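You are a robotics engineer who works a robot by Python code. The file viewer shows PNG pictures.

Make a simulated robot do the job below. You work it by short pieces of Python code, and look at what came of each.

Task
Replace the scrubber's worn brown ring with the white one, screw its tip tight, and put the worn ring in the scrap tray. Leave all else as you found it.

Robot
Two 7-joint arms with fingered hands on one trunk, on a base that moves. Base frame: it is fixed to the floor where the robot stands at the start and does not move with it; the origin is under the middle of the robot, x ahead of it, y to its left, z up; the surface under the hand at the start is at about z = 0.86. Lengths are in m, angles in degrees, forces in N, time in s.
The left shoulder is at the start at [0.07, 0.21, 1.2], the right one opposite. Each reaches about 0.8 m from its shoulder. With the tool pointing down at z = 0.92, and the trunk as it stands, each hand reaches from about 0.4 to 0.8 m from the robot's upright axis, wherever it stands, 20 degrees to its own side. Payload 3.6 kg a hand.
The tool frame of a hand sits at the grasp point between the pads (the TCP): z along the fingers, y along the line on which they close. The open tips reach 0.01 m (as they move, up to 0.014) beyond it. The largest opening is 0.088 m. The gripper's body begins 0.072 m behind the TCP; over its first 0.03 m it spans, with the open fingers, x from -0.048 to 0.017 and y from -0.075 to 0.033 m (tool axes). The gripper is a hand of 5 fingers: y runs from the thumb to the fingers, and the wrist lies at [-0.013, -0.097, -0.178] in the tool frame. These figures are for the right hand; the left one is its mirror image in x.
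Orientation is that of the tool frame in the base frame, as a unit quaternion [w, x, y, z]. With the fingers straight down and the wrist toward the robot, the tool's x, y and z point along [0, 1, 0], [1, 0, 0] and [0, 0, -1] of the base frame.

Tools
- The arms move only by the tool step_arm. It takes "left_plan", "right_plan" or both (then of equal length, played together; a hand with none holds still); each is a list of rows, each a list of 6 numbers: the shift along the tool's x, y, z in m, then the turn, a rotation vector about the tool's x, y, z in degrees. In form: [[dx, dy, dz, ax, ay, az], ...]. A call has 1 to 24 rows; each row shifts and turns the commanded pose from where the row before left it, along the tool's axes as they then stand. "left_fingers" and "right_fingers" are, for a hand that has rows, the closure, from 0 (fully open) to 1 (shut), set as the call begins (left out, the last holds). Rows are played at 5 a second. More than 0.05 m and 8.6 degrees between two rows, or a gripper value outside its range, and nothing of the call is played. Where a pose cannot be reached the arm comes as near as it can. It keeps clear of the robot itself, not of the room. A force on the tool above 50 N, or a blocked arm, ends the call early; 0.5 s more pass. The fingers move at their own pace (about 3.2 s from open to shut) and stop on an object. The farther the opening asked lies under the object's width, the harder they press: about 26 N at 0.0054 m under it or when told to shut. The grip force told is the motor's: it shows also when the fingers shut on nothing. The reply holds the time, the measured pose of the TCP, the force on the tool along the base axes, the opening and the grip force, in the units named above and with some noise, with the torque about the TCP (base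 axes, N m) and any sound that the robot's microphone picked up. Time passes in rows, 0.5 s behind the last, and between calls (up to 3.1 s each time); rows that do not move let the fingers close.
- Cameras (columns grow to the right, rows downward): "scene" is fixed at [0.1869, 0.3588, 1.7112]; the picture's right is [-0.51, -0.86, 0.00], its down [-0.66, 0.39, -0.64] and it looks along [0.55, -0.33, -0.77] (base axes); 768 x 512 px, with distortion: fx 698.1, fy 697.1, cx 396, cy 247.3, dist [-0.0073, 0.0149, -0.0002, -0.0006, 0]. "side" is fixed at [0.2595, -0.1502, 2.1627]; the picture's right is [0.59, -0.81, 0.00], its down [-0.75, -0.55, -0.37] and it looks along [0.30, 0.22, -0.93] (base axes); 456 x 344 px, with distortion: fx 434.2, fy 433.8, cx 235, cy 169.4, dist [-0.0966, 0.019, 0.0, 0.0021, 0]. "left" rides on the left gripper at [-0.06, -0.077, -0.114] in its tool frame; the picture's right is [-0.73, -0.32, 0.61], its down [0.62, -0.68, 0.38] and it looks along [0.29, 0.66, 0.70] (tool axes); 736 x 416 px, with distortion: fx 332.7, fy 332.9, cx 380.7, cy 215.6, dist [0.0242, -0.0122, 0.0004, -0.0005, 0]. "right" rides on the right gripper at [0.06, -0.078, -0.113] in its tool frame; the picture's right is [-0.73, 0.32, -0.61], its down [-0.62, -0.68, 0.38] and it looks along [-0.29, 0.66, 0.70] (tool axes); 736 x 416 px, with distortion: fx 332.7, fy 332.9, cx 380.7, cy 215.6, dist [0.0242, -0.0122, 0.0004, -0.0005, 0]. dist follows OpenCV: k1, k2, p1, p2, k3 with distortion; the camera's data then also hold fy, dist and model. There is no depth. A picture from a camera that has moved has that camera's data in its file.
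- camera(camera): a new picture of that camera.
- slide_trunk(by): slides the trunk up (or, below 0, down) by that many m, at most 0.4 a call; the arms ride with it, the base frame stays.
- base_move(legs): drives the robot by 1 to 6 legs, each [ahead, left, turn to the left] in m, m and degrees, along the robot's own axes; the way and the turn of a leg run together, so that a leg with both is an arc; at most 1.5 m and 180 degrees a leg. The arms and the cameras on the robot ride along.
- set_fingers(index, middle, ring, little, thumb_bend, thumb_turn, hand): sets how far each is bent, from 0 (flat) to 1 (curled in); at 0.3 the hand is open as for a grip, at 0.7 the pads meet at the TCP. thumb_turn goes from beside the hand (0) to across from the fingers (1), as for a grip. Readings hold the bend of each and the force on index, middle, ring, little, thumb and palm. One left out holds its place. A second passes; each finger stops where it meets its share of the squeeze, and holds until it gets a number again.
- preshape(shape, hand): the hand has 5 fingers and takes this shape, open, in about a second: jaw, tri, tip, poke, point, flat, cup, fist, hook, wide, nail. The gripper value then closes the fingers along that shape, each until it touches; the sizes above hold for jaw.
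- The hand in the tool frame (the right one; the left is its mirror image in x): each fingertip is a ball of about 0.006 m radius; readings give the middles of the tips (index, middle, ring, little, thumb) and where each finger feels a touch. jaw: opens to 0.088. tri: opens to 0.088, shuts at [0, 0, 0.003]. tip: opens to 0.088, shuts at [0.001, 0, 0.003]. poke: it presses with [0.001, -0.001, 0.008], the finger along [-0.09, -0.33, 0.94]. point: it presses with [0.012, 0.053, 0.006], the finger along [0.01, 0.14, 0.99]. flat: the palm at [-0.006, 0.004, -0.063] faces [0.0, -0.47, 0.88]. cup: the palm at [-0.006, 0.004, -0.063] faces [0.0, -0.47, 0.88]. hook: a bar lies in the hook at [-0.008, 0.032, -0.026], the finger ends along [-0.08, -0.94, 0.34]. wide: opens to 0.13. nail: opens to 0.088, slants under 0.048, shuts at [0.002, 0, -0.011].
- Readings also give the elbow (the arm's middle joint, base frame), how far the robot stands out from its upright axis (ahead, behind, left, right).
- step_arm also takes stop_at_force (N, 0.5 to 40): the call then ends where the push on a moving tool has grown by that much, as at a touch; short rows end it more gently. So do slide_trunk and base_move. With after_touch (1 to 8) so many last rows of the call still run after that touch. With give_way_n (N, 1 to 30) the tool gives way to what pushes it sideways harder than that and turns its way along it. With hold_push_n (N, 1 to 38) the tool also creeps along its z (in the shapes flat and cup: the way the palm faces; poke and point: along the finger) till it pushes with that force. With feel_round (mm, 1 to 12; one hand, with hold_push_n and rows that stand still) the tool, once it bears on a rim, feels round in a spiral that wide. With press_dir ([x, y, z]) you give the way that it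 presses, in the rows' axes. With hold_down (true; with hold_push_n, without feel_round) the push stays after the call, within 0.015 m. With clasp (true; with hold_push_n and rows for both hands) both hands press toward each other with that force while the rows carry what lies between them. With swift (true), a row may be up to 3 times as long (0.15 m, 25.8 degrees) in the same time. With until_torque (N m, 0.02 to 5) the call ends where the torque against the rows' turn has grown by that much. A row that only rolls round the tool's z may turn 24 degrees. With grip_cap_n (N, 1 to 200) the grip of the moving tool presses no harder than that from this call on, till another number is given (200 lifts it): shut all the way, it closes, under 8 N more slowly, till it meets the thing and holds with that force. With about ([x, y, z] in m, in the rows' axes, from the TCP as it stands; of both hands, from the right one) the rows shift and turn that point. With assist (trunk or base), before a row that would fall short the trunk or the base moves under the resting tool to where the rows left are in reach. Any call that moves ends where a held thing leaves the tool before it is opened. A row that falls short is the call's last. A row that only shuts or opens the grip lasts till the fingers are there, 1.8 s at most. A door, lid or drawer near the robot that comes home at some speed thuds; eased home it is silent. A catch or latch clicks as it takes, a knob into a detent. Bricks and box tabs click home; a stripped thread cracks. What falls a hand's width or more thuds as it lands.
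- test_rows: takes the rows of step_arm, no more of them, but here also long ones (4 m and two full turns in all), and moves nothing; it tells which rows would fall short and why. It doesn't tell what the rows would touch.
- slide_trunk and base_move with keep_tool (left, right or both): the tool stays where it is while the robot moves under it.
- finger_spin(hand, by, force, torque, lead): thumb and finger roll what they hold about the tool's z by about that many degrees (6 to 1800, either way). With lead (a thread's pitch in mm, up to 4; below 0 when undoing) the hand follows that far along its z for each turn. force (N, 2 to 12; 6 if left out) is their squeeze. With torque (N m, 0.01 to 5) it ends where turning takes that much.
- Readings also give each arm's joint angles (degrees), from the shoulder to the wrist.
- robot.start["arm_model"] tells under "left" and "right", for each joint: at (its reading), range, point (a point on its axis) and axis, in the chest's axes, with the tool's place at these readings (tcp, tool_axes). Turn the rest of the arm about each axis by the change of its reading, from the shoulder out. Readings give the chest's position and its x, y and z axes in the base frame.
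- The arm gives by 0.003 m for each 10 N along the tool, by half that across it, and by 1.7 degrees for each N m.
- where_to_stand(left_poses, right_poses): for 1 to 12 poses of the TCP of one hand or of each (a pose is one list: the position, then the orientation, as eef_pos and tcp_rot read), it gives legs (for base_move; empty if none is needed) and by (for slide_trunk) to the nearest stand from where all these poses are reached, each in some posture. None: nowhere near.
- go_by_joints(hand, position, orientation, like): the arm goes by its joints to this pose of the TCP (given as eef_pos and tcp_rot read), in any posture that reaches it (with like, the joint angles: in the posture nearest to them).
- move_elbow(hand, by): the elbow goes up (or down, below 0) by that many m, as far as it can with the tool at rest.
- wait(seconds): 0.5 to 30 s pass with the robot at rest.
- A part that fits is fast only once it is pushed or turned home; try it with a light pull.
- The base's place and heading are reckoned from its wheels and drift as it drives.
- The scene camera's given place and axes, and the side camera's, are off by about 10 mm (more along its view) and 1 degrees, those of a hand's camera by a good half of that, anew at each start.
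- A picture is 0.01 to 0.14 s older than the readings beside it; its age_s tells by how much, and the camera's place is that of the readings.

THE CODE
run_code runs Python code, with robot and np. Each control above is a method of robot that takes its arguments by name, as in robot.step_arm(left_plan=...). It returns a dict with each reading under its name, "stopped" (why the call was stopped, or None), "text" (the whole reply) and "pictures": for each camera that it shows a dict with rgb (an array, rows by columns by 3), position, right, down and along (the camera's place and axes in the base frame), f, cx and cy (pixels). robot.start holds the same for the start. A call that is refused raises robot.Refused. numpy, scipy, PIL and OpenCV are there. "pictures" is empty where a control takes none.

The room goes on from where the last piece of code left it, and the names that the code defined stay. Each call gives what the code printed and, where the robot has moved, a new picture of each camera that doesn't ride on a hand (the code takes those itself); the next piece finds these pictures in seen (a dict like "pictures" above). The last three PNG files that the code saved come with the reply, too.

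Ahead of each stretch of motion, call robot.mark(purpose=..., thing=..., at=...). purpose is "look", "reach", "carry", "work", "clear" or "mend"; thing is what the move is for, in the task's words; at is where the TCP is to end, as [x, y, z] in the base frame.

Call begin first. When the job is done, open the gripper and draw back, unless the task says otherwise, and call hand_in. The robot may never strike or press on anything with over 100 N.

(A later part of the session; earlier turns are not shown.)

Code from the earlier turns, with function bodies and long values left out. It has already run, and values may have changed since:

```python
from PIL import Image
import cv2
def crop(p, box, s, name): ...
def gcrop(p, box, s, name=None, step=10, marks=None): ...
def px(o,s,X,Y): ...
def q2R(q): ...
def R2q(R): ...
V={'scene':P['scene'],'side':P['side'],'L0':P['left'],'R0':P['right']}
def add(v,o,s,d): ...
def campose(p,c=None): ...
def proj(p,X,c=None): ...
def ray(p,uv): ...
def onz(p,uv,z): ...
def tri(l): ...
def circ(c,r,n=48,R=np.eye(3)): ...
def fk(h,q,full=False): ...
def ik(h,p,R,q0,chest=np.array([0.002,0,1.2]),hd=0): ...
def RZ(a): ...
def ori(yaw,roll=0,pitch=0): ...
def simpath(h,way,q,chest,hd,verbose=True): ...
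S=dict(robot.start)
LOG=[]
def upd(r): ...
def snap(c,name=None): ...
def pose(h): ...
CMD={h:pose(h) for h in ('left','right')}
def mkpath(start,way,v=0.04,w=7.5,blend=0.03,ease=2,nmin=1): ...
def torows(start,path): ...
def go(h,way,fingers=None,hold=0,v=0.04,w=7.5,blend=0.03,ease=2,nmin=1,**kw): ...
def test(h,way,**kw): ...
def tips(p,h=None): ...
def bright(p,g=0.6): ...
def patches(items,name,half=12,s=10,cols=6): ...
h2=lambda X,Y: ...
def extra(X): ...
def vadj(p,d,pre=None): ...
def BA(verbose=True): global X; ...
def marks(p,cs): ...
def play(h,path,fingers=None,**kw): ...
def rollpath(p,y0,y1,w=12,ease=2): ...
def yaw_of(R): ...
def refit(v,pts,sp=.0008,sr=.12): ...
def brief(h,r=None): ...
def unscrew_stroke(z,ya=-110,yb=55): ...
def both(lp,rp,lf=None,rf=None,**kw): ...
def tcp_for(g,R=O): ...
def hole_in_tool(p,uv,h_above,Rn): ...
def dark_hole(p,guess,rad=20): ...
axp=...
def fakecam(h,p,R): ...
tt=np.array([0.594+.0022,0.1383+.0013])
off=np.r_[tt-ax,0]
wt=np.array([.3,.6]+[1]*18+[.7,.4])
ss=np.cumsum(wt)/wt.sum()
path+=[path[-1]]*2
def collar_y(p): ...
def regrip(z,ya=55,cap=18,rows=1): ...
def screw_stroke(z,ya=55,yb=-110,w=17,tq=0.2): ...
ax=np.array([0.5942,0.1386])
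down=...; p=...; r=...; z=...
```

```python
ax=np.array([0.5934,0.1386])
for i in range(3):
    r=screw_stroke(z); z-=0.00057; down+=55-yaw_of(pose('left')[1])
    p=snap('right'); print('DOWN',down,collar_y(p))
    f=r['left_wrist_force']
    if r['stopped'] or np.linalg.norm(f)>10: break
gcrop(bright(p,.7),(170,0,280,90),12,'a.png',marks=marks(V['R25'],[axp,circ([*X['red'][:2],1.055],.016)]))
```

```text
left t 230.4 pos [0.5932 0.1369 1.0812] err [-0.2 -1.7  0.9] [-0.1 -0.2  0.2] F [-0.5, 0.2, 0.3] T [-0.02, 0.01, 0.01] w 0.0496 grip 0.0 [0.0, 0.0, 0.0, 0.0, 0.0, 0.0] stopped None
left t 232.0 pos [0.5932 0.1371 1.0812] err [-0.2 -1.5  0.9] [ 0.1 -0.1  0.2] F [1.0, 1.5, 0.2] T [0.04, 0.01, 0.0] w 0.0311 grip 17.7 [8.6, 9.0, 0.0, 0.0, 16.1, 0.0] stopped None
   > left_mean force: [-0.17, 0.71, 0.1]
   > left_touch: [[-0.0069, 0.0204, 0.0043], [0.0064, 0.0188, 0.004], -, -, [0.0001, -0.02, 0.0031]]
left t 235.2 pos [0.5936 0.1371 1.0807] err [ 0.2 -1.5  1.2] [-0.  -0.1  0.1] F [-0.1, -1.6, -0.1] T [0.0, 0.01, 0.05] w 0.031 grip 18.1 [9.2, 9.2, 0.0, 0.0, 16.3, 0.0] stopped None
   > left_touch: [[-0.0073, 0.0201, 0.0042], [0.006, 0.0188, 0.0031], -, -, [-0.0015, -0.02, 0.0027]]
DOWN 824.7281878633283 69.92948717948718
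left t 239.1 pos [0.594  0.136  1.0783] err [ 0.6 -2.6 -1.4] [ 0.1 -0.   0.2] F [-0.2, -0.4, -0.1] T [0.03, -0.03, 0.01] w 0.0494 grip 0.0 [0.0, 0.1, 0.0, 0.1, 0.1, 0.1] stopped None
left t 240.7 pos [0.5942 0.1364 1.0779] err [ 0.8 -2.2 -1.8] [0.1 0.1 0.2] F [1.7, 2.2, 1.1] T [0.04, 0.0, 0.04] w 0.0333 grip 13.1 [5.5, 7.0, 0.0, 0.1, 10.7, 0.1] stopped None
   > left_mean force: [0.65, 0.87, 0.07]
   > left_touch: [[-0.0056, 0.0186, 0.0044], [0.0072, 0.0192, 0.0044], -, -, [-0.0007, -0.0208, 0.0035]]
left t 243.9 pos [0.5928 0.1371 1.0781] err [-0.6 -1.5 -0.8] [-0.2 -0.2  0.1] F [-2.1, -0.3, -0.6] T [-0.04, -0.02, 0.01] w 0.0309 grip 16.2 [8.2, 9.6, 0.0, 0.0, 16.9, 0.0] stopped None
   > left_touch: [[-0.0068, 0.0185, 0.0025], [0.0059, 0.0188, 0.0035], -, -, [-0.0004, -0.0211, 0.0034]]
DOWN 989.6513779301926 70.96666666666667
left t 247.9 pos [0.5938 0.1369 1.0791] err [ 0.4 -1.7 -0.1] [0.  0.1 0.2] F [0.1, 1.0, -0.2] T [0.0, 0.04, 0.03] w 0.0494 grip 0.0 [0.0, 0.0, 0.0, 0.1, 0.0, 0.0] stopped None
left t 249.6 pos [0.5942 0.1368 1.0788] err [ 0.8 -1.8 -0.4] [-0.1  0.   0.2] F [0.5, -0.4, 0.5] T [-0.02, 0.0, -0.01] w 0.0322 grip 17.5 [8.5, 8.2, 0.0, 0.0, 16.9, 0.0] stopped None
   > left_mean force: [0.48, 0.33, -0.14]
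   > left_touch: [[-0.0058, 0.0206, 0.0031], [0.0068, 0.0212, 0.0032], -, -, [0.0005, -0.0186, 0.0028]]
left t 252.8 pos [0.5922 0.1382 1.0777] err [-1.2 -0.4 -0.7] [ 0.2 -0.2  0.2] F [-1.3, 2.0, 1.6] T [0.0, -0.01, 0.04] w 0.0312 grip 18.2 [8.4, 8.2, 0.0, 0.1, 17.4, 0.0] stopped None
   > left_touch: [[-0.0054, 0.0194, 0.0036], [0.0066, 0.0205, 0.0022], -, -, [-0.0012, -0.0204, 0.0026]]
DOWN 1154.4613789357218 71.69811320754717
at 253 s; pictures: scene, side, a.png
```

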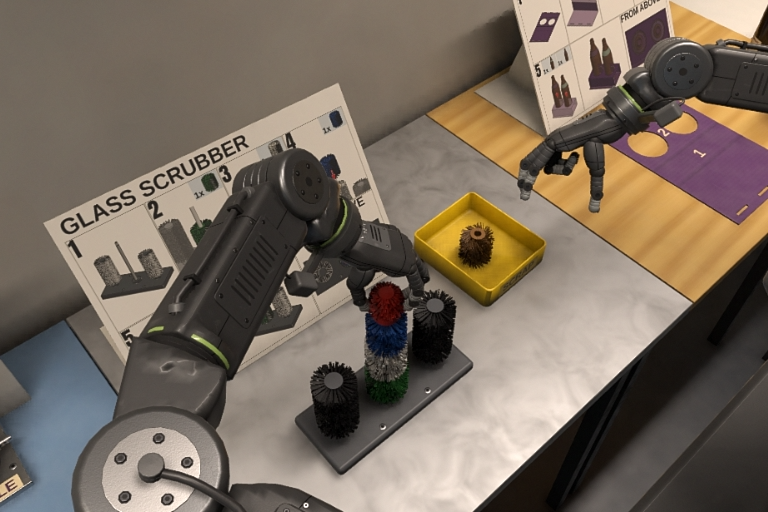

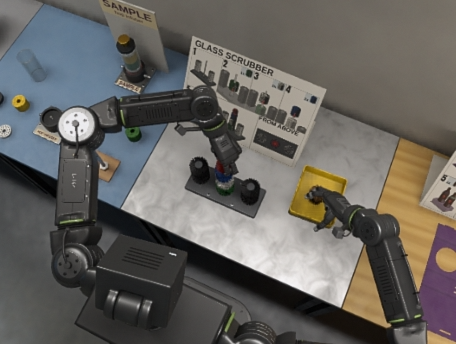

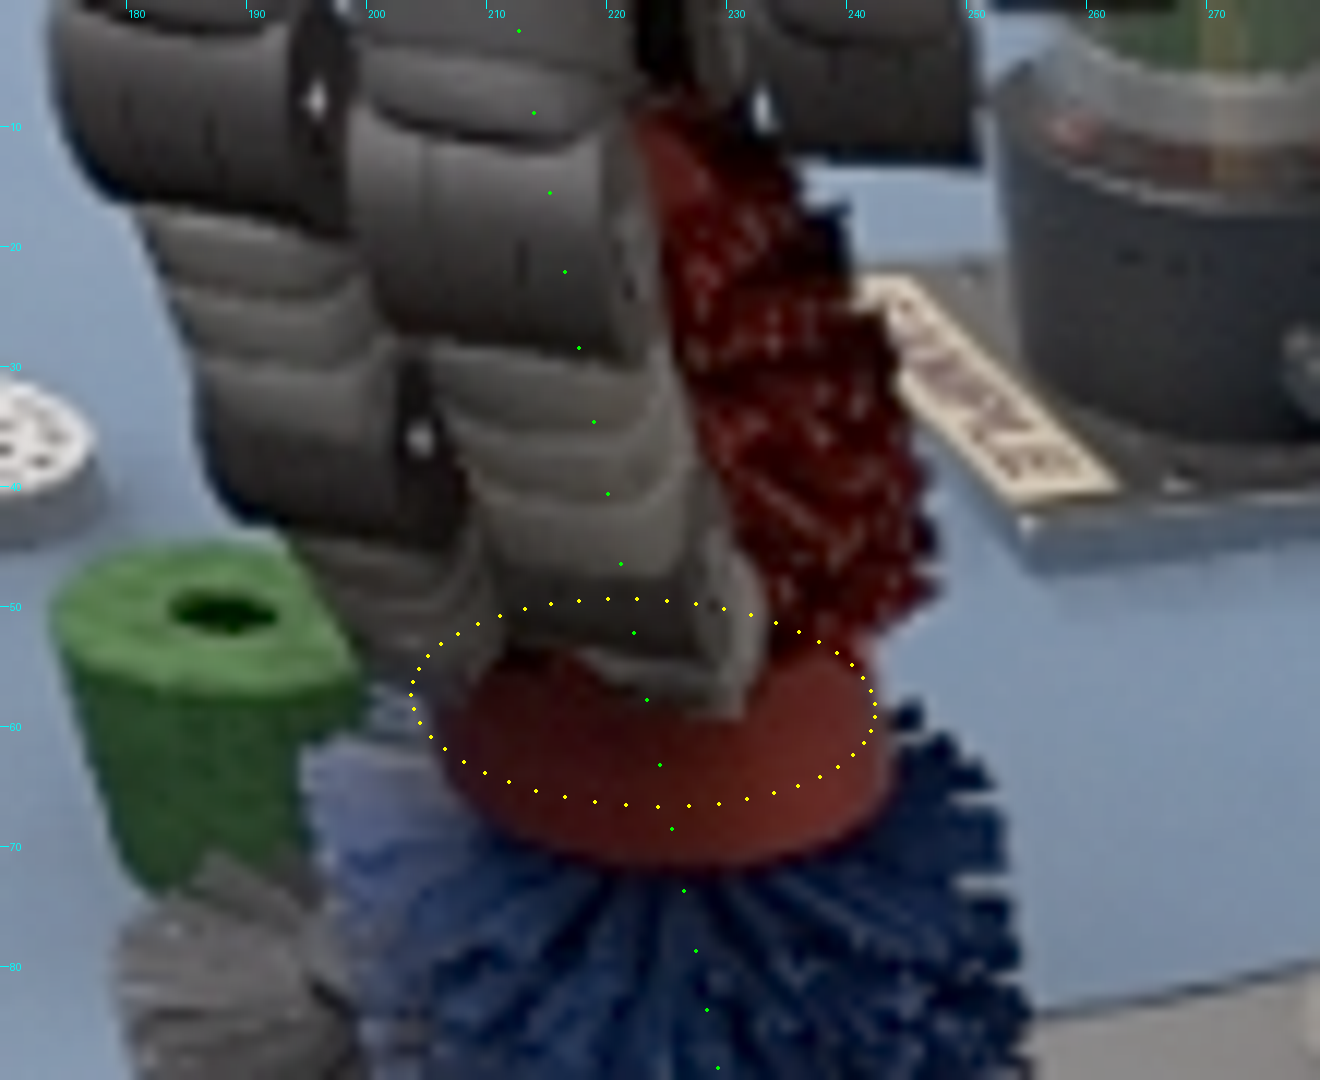

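```python
for w_ in (12,8):
    r=screw_stroke(z,w=w_,tq=0.15); z-=0.00057; down+=55-yaw_of(pose('left')[1])
    p=snap('right'); print('DOWN',down,yaw_of(pose('left')[1]),collar_y(p))
    f=r['left_wrist_force']
    if r['stopped'] or np.linalg.norm(f)>10: break
gcrop(bright(p,.7),(170,0,280,90),12,'a.png',marks=marks(V['R25'],[axp,circ([*X['red'][:2],1.055],.016)]))
p=snap('left','L14'); gcrop(bright(p),(250,130,736,416),3,'left.png',step=20,marks=marks(p,[circ(X['red'],.009),np.array(list(X.values()))]))
```

```text
left t 256.7 pos [0.5921 0.1383 1.0773] err [-1.3 -0.3 -1.3] [0.  0.  0.3] F [-0.3, -0.5, 0.3] T [0.02, 0.03, 0.02] w 0.0502 grip 0.1 [0.0, 0.0, 0.1, 0.0, 0.0, 0.0] stopped None
left t 258.3 pos [0.5924 0.1379 1.0773] err [-1.  -0.7 -1.3] [-0.1  0.1  0.3] F [-0.1, 0.0, 0.0] T [-0.02, 0.03, 0.02] w 0.0318 grip 18.1 [8.2, 9.1, 0.1, 0.0, 17.5, 0.1] stopped None
   > left_mean force: [0.03, 0.38, -0.19]
   > left_touch: [[-0.0069, 0.0184, 0.0034], [0.0068, 0.0188, 0.0029], -, -, [0.0002, -0.0211, 0.0029]]
left t 262.3 pos [0.5933 0.1374 1.076 ] err [-0.1 -1.2 -1.8] [-0.4  0.2  0.4] F [-1.4, 2.1, 0.7] T [0.08, -0.02, 0.02] w 0.031 grip 17.8 [7.8, 8.6, 0.1, 0.0, 18.5, 0.0] stopped None
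   > left_touch: [[-0.0056, 0.0194, 0.0039], [0.0076, 0.0181, 0.003], -, -, [0.0001, -0.0211, 0.0033]]
DOWN 1319.045527521175 -109.58414858545325 72.731654676259
left t 266.0 pos [0.5937 0.1366 1.0769] err [ 0.3 -2.  -1.1] [ 0.   0.1 -0. ] F [0.2, 0.0, 0.5] T [-0.03, 0.01, -0.01] w 0.05 grip 0.0 [0.0, 0.1, 0.0, 0.0, 0.0, 0.0] stopped None
left t 267.7 pos [0.5938 0.137  1.0767] err [ 0.4 -1.6 -1.3] [ 0.3  0.1 -0.2] F [1.2, 0.8, -0.3] T [0.0, 0.0, -0.01] w 0.033 grip 16.6 [8.3, 8.0, 0.1, 0.0, 13.9, 0.0] stopped None
   > left_mean force: [0.61, 1.06, 0.06]
   > left_touch: [[-0.0063, 0.0199, 0.0036], [0.006, 0.0196, 0.0045], -, -, [-0.0003, -0.0199, 0.0031]]
left t 273.0 pos [0.5935 0.1369 1.0764] err [ 0.1 -1.7 -0.8] [-0.1  0.1  0.2] F [-1.0, 0.2, 1.0] T [0.03, -0.02, 0.13] w 0.0312 grip 18.0 [8.0, 9.1, 0.1, 0.0, 16.4, 0.0] stopped None
   > left_touch: [[-0.005, 0.0206, 0.0044], [0.0066, 0.0206, 0.0025], -, -, [-0.0011, -0.0198, 0.002]]
DOWN 1483.8555780934344 -109.81005057225924 72.96013071895425
at 273 s; pictures: scene, side, a.png, left.png
```

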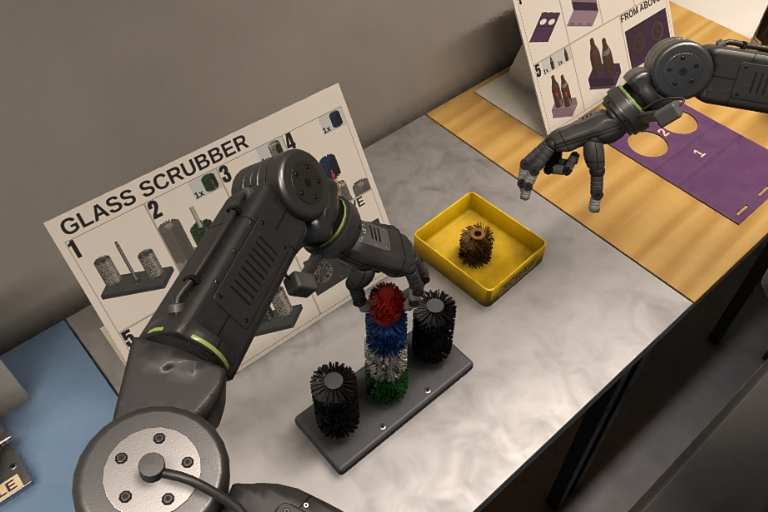

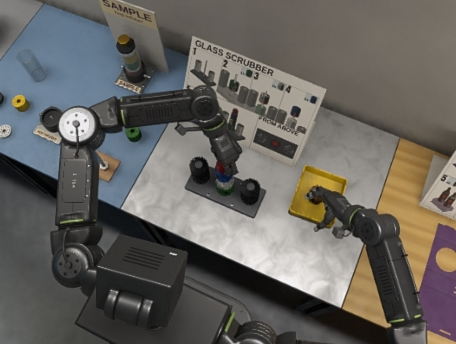

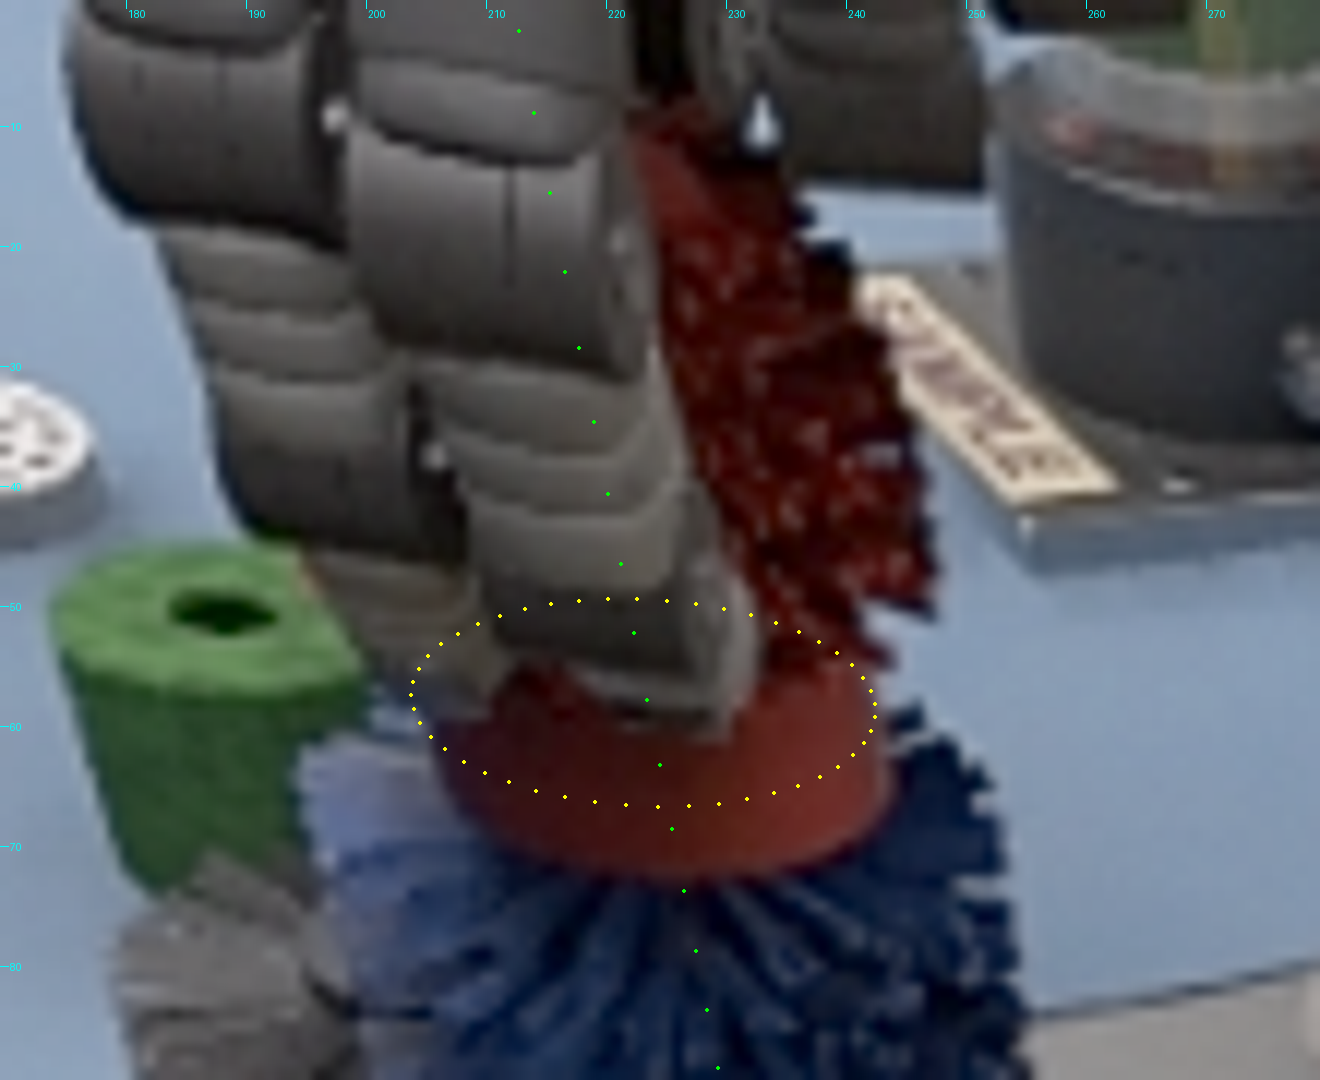

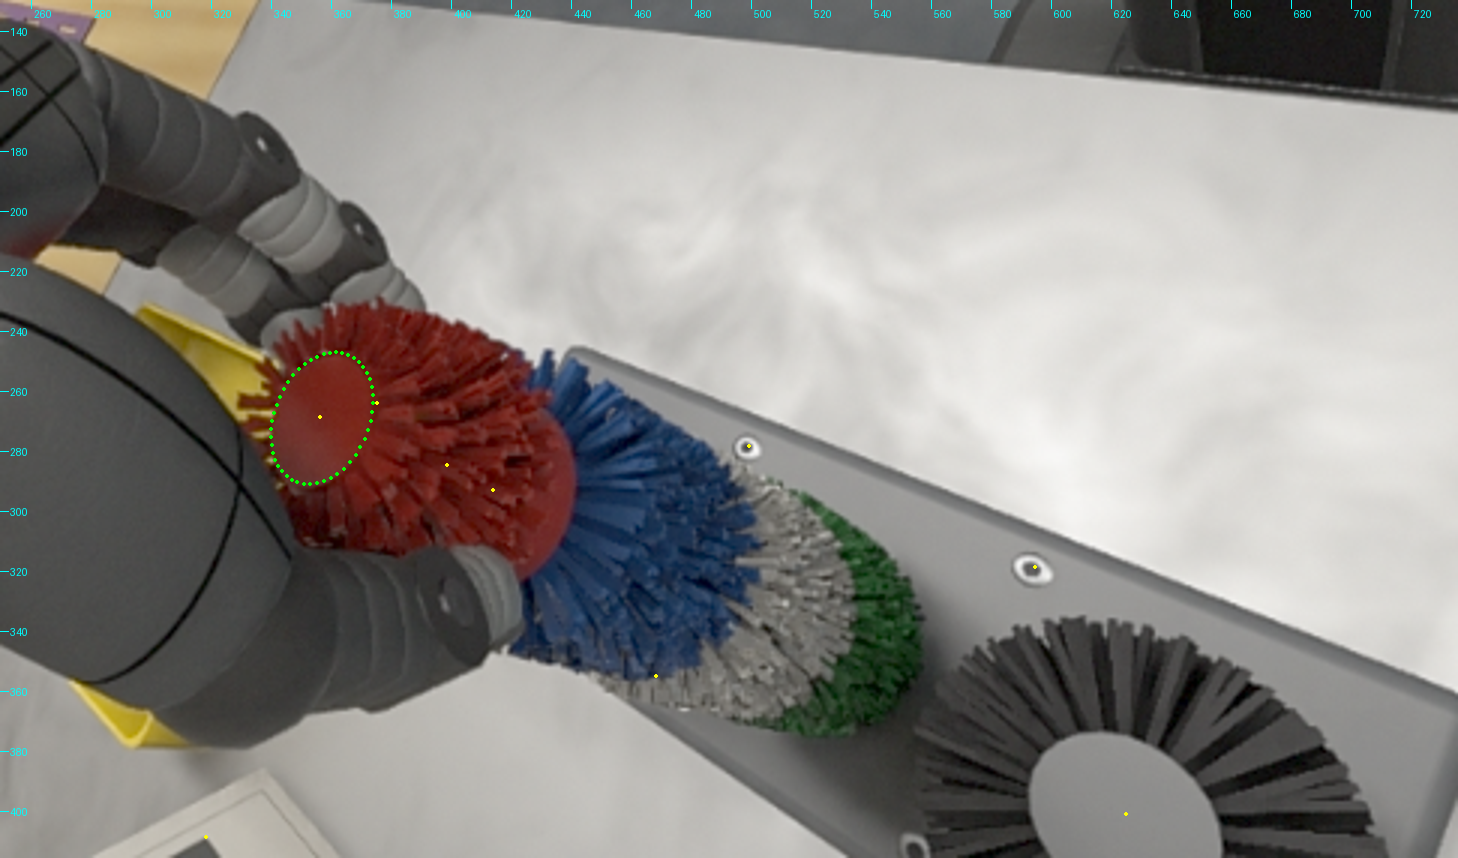

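```python
print([l for l in LOG[-1]['text'].split('\n') if 'allow' in l])
pp=CMD['left'][0]
path=[(pp,ori(-110-a)) for a in np.arange(2,15,2)]
print(robot.test_rows(left_plan=torows(CMD['left'],path))['text'].split('\n')[0])
r=play('left',path,until_torque=0.2)
print(yaw_of(pose('left')[1]),S['left_joint angles'])
p=snap('left','L15')
out=Image.new('RGB',(1440,600))
for i,v in enumerate(['L14','L15']): out.paste(gcrop(bright(V[v],.5),(325,225,445,325),6),(720*i,0))
out.save('b.png')
```

```text
["left joints allow a turn about the tool's z of: [20.0, -210.0]"]
every row is in reach
left t 274.8 pos [0.5938 0.1368 1.0766] err [ 0.4 -1.8 -0.6] [-0.2  0.3  0.8] F [-1.6, 1.2, 0.3] T [0.01, 0.05, 0.2] w 0.0311 grip 18.5 [7.6, 9.2, 0.1, 0.1, 15.9, 0.0] stopped None
   > left_touch: [[-0.0068, 0.0202, 0.003], [0.006, 0.02, 0.0034], -, -, [-0.0014, -0.0207, 0.0017]]
-123.24440875620378 [105.3, 26.9, -103.0, 83.5, 141.4, -80.8, -84.8]
at 275 s; pictures: scene, side, b.png
```

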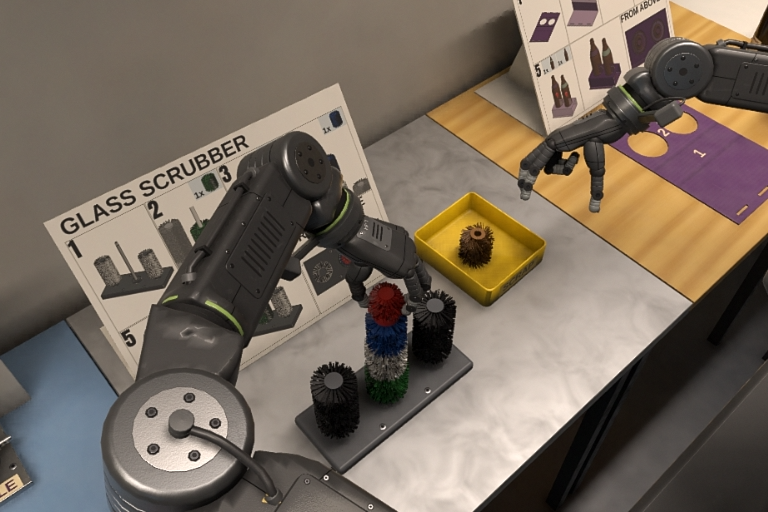

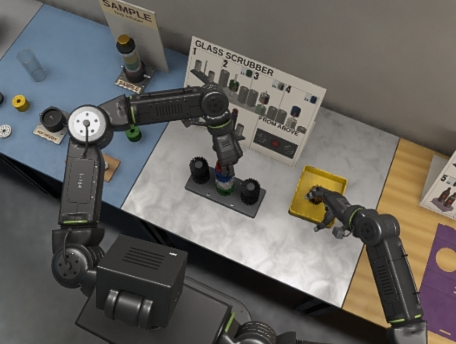

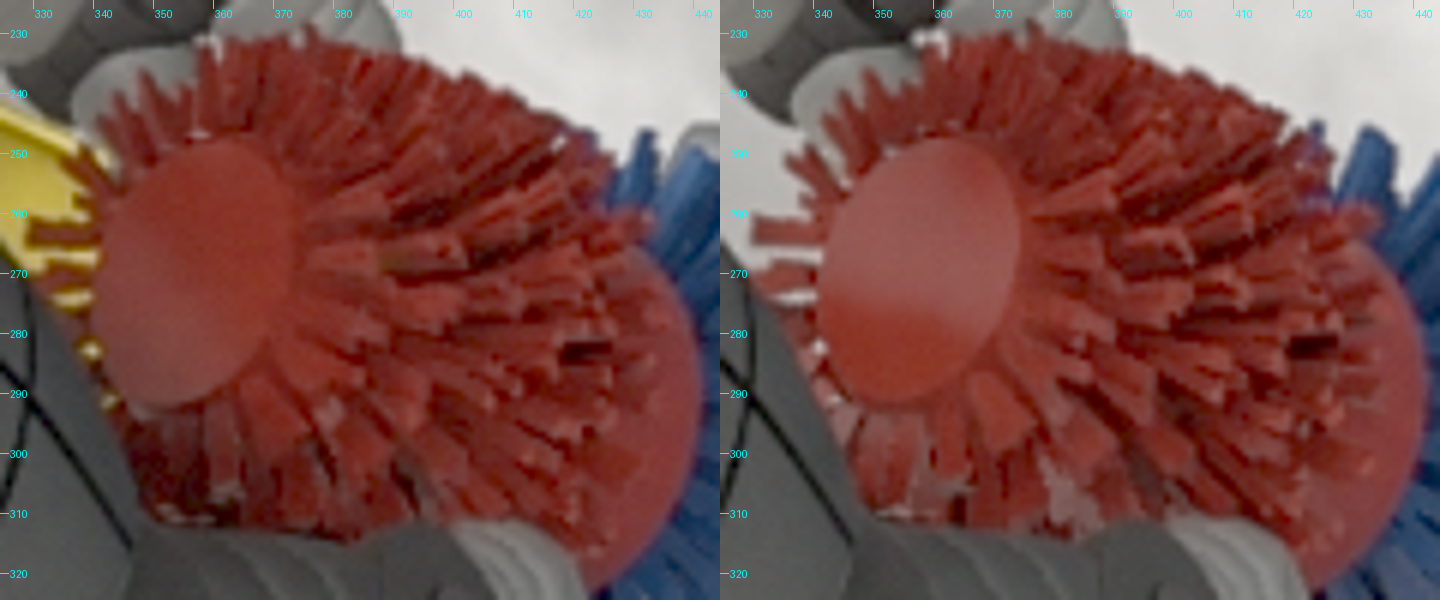

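```python
def unwrap(v,center_uv=None,z=1.0905):
    p=V[v]; c=np.array([*X['red'][:2],z])
    if center_uv is not None: c=onz(p,center_uv,1.0913); c[2]=z
    a=np.radians(np.arange(0,360,.5)); rr=np.linspace(.008,.02,40)
    pts=np.array([[c[0]+r*np.cos(t),c[1]+r*np.sin(t),z-0.001] for r in rr for t in a])
    uv=proj(p,pts).reshape(40,-1,2).astype('float32')
    return cv2.remap(bright(p,.5)['rgb'],uv[...,0],uv[...,1],cv2.INTER_CUBIC)
ims=[unwrap('L2'),unwrap('L3',(357,272)),unwrap('L4',(356,273)),unwrap('L14',(356.3,269.5)),unwrap('L15',(357.3,269.3))]
Image.fromarray(np.vstack(ims)).resize((1440,700),Image.BICUBIC).save('a.png')
out=Image.new('RGB',(1440,720))
for i,v in enumerate(['L3','L4']): out.paste(gcrop(bright(V[v],.5),(325,225,445,345),6),(720*i,0))
out.save('b.png')
```

```text
at 275 s; pictures: a.png, b.png
```

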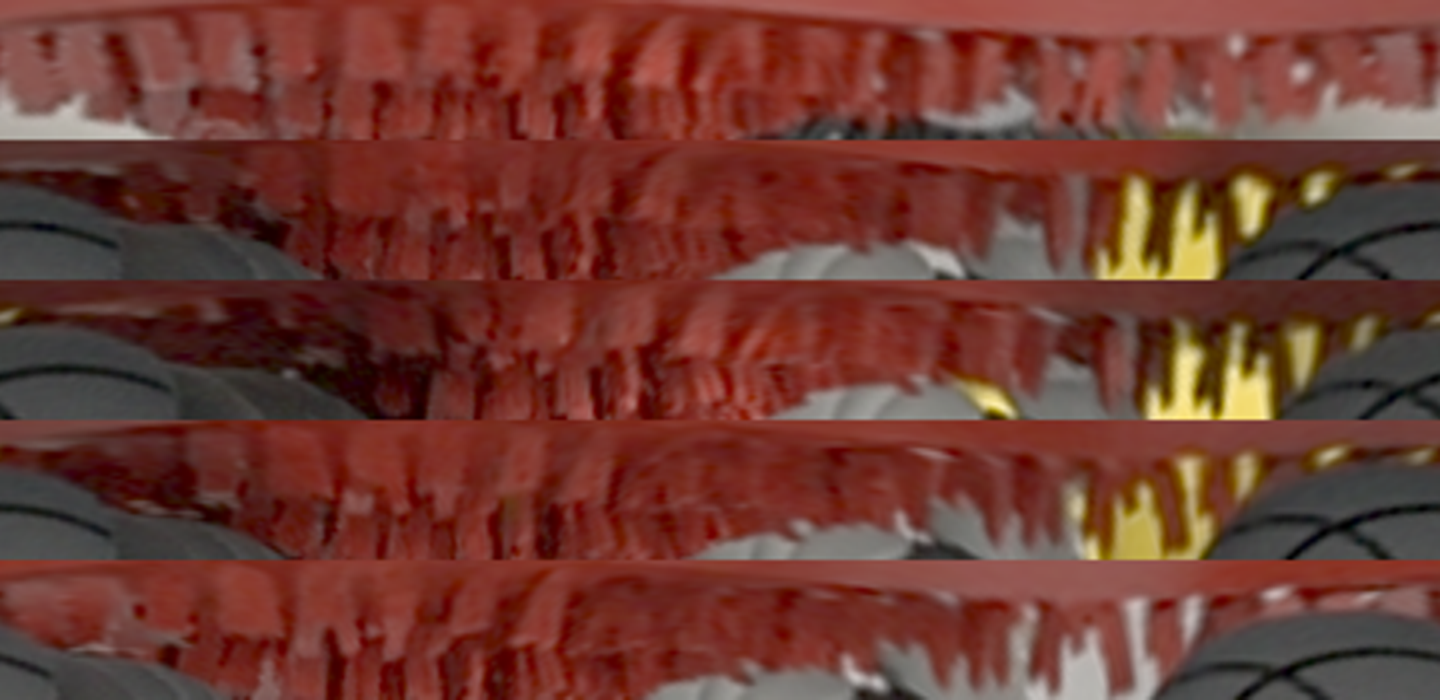

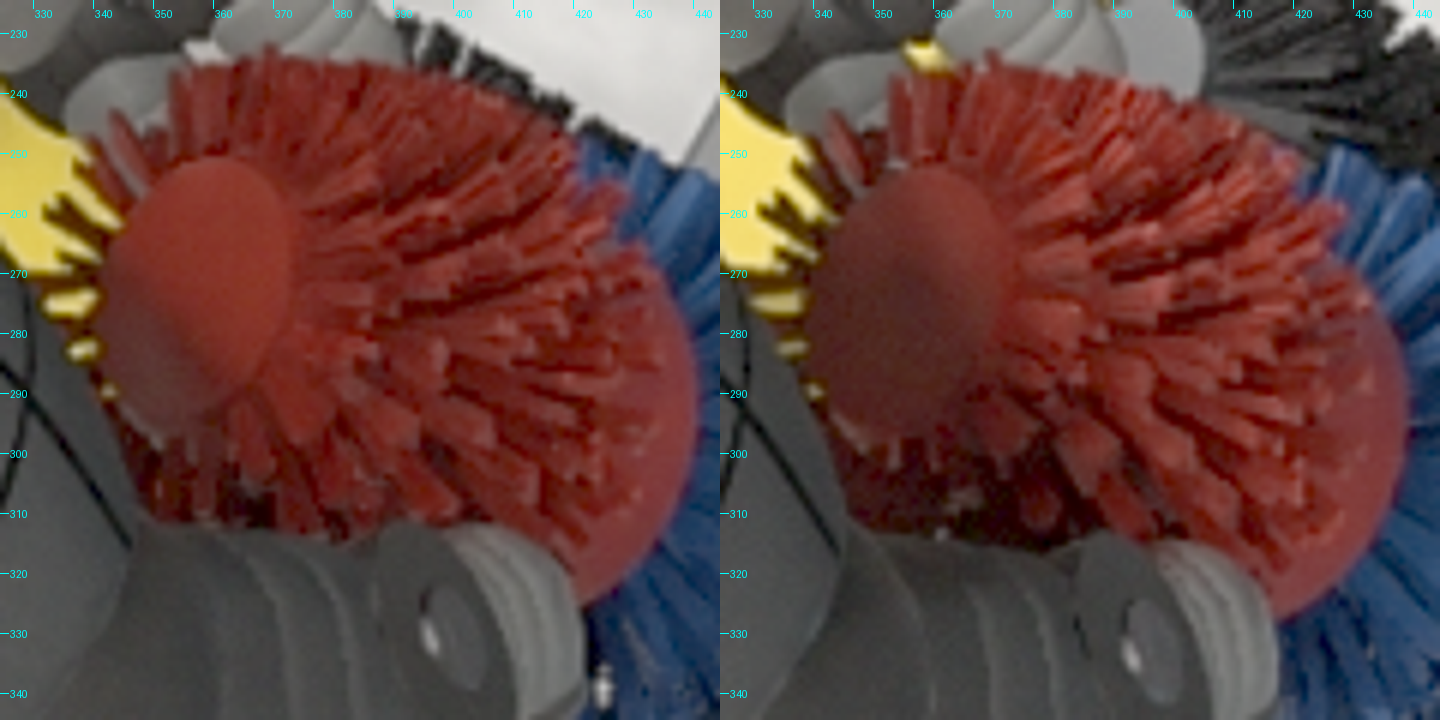

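```python
regrip(1.0775,ya=-70,cap=22,rows=4)
pp=CMD['left'][0]
path=[(pp,ori(-70-a)) for a in np.arange(2.5,41,2.5)]
r=play('left',path,until_torque=0.36)
print(yaw_of(pose('left')[1]))
p=snap('left','L16')
gcrop(bright(p,.5),(325,225,445,345),6,'b.png')
print(collar_y(snap('right')))
```

```text
left t 277.7 pos [0.5919 0.137  1.0774] err [-1.5 -1.6 -0.1] [-0.5 -0.1  0.1] F [-0.3, 0.6, 0.4] T [-0.02, -0.02, 0.01] w 0.0503 grip 0.1 [0.0, 0.0, 0.0, 0.1, 0.1, 0.0] stopped None
left t 280.1 pos [0.5933 0.1357 1.0779] err [-0.1 -2.9  0.4] [-0.4  0.1  0. ] F [-0.8, 0.0, 0.9] T [-0.01, -0.02, 0.01] w 0.0294 grip 20.8 [8.9, 10.6, 0.0, 0.0, 19.2, 0.0] stopped None
   > left_mean force: [0.19, -0.6, 0.08]
   > left_touch: [[-0.0054, 0.0182, 0.004], [0.0073, 0.0195, 0.0045], -, -, [-0.0004, -0.0207, 0.0024]]
left t 284.4 pos [0.593  0.1361 1.0776] err [-0.4 -2.5  0.1] [-0.1  0.2 13.6] F [-3.1, 0.7, 0.9] T [-0.04, 0.01, 0.35] w 0.0291 grip 21.7 [9.1, 13.2, 0.0, 0.0, 24.4, 0.1] stopped stopped in row 12 (left hand): the torque grew by the amount asked; the commanded pose is now the measured one
   > left_touch: [[-0.0073, 0.0176, 0.0041], [0.0074, 0.0183, 0.0042], -, -, [-0.0006, -0.0213, 0.0025]]
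   > stopped in row 12 (left hand): the torque grew by the amount asked; the commanded pose is now the measured one
-96.42300436760073
73.10944881889763
at 284 s; pictures: scene, side, b.png
```

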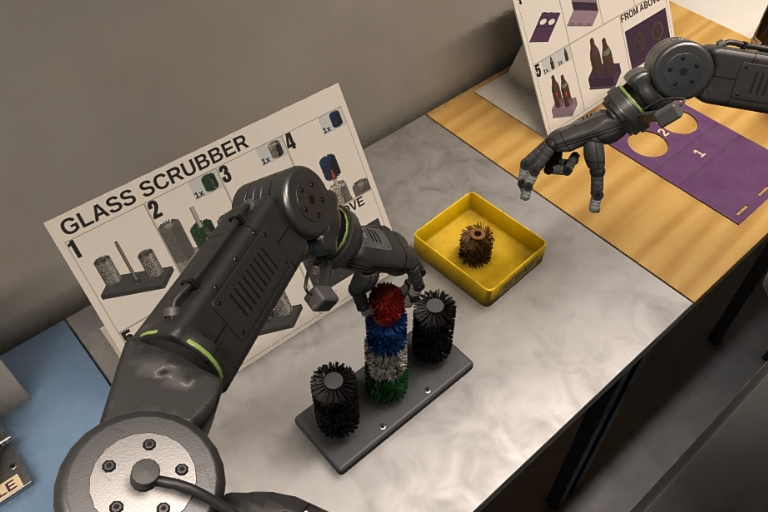

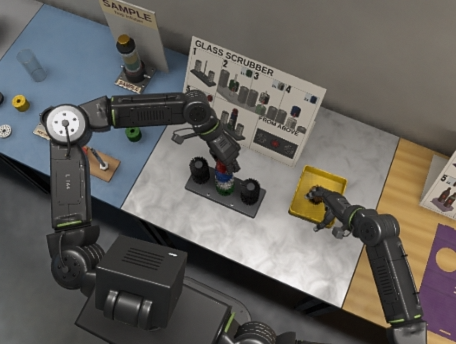

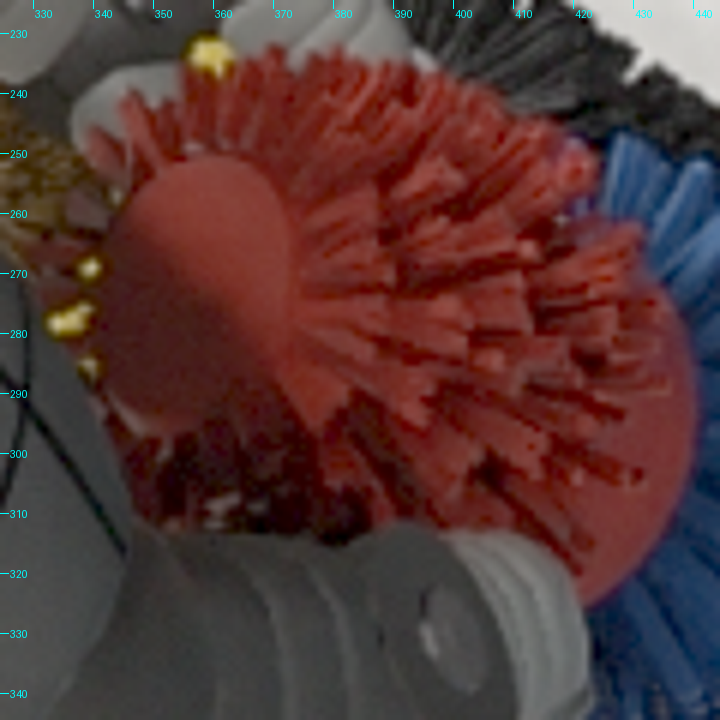

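```python
robot.mark(purpose="clear", thing="scrubber's tip", at=[0.55,0.37,1.16])
r=go('left',[],fingers=0.35,hold=1)
p0,R_=CMD['left']
lp=mkpath(CMD['left'],[(p0+[0,0,.07],R_),([0.55,0.37,1.16],ori(-45))],v=0.035,blend=0.03)
r=both(lp,[CMD['right']],lf=0.0,rf=0.0)
ps=snap('scene','SF'); pd=snap('side','DF'); p=snap('right')
out=Image.new('RGB',(1500,1050))
out.paste(gcrop(V['S1'],(290,180,560,480),2.75,step=50),(0,0)); out.paste(gcrop(ps,(290,180,560,480),2.75,step=50),(750,0)); out.crop((0,0,1500,825)).save('a.png')
gcrop(bright(p,.7),(150,0,350,290),4,'b.png',step=50)
a=V['S1']['rgb'].astype(float); b=ps['rgb'].astype(float); b*=np.median(a)/np.median(b)
Image.fromarray(np.clip(np.abs(a-b)*3,0,255).astype('uint8')).resize((1152,768)).save('c.png')
print([ (l['clock'],x) for l in LOG for x in l['text'].split('\n') if any(s in x.lower() for s in('sound','heard','crack','thud','click'))])
```

```text
left t 286.2 pos [0.5925 0.1372 1.0768] err [-0.5  1.1 -0.8] [ 0.2 -0.  -0.6] F [-0.4, -0.4, 0.1] T [-0.02, 0.0, 0.0] w 0.0584 grip 0.2 [0.0, 0.0, 0.1, 0.1, 0.1, 0.1] stopped None
   > left_mean force: [-0.82, 0.09, 0.5]
every row is in reach
left t 289.9 pos [0.551  0.3706 1.1591] err [ 1.   0.6 -0.9] [-0.2 -0.1 -0.6] F [-0.1, 0.1, 0.3] T [0.01, 0.02, -0.03] w 0.0825 grip 0.1 [0.0, 0.1, 0.0, 0.0, 0.0, 0.0] stopped None
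right t 289.9 pos [ 0.6182 -0.1282  1.0903] err [-1.8  1.8  0.3] [ 0.3 -0.1 -0.1] F [-0.5, -0.5, 1.1] T [0.0, -0.01, 0.0] w 0.0829 grip 0.0 [0.0, 0.0, 0.0, 0.0, 0.0, 0.1] stopped None
[]
at 290 s; pictures: scene, side, a.png, b.png, c.png
```

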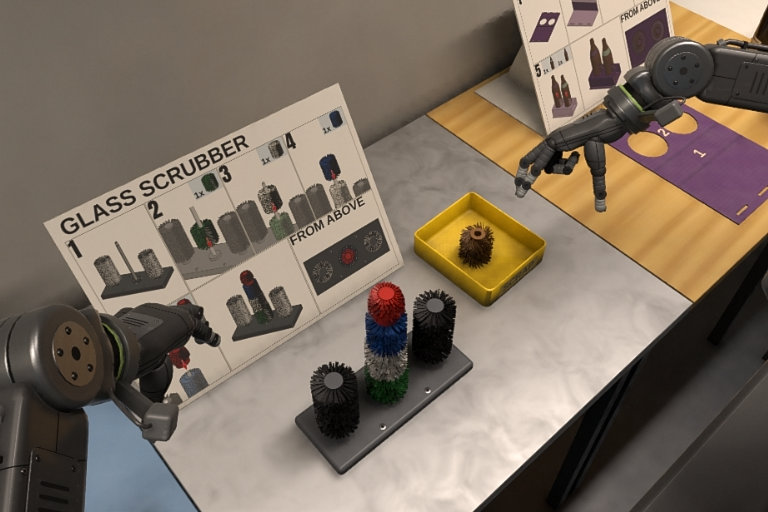

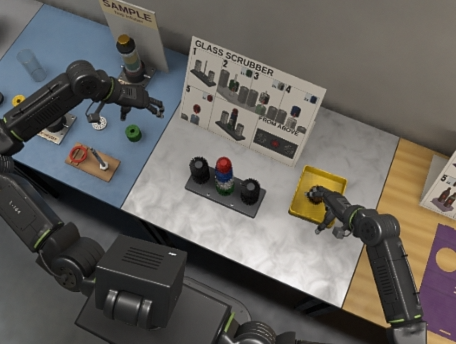

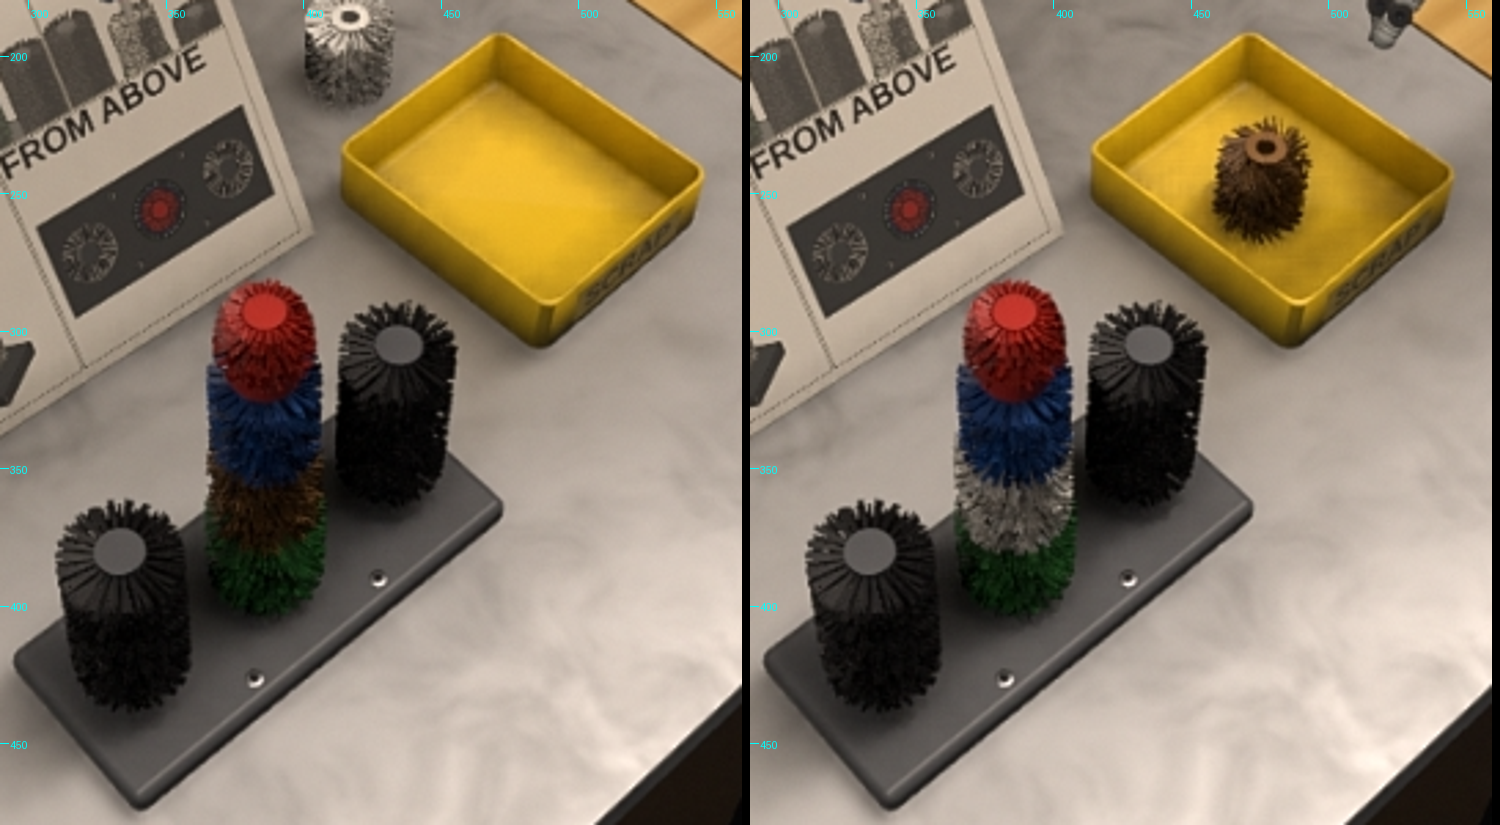

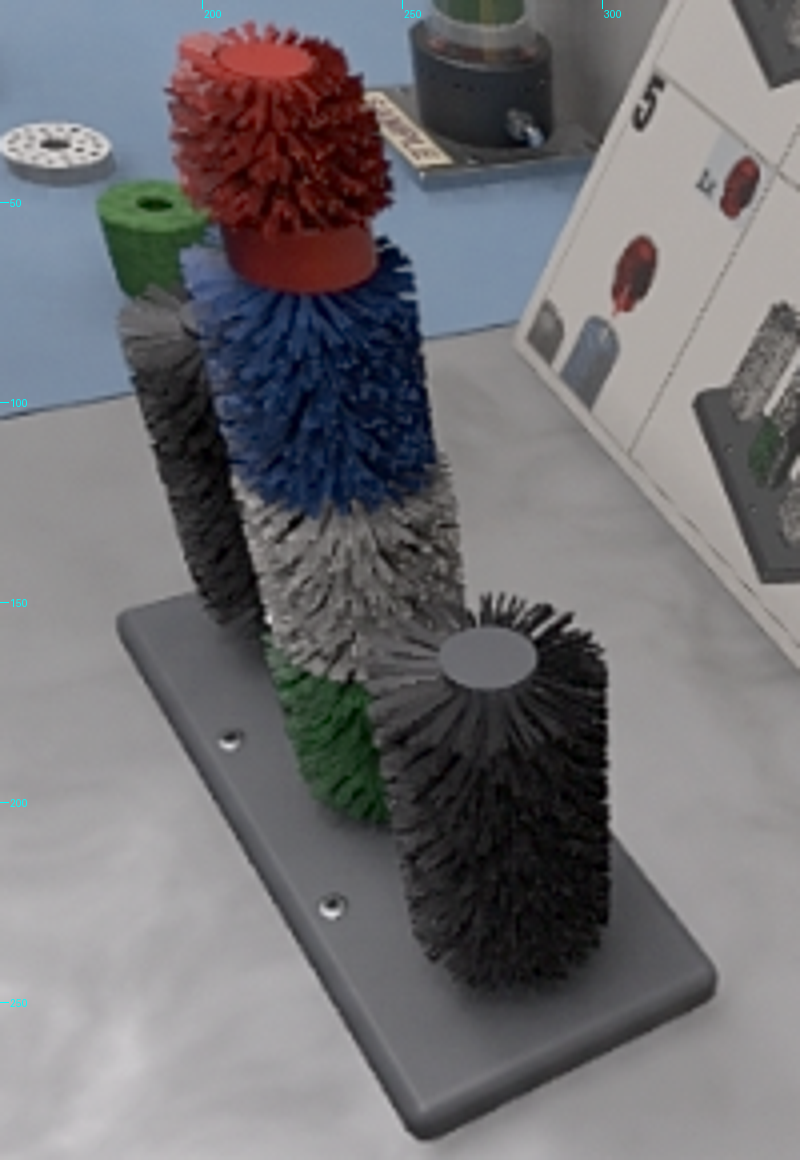

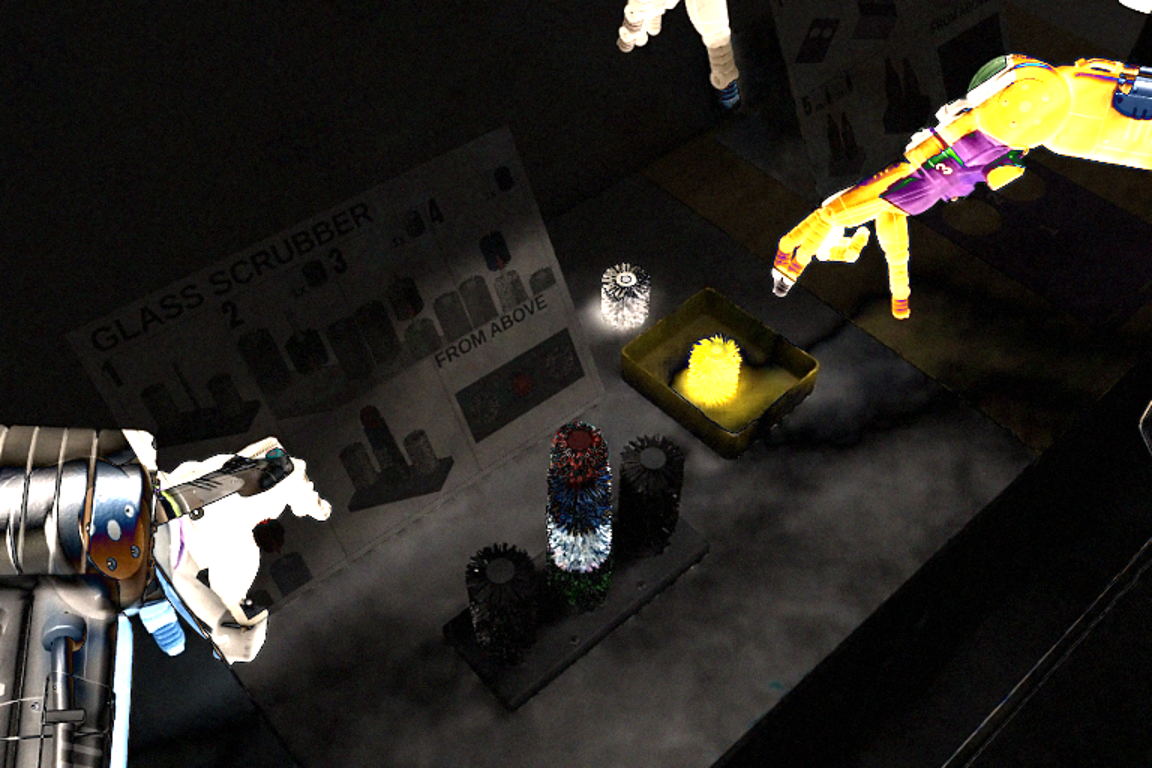

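Request:
hand_in()

```text
Handed in.
```

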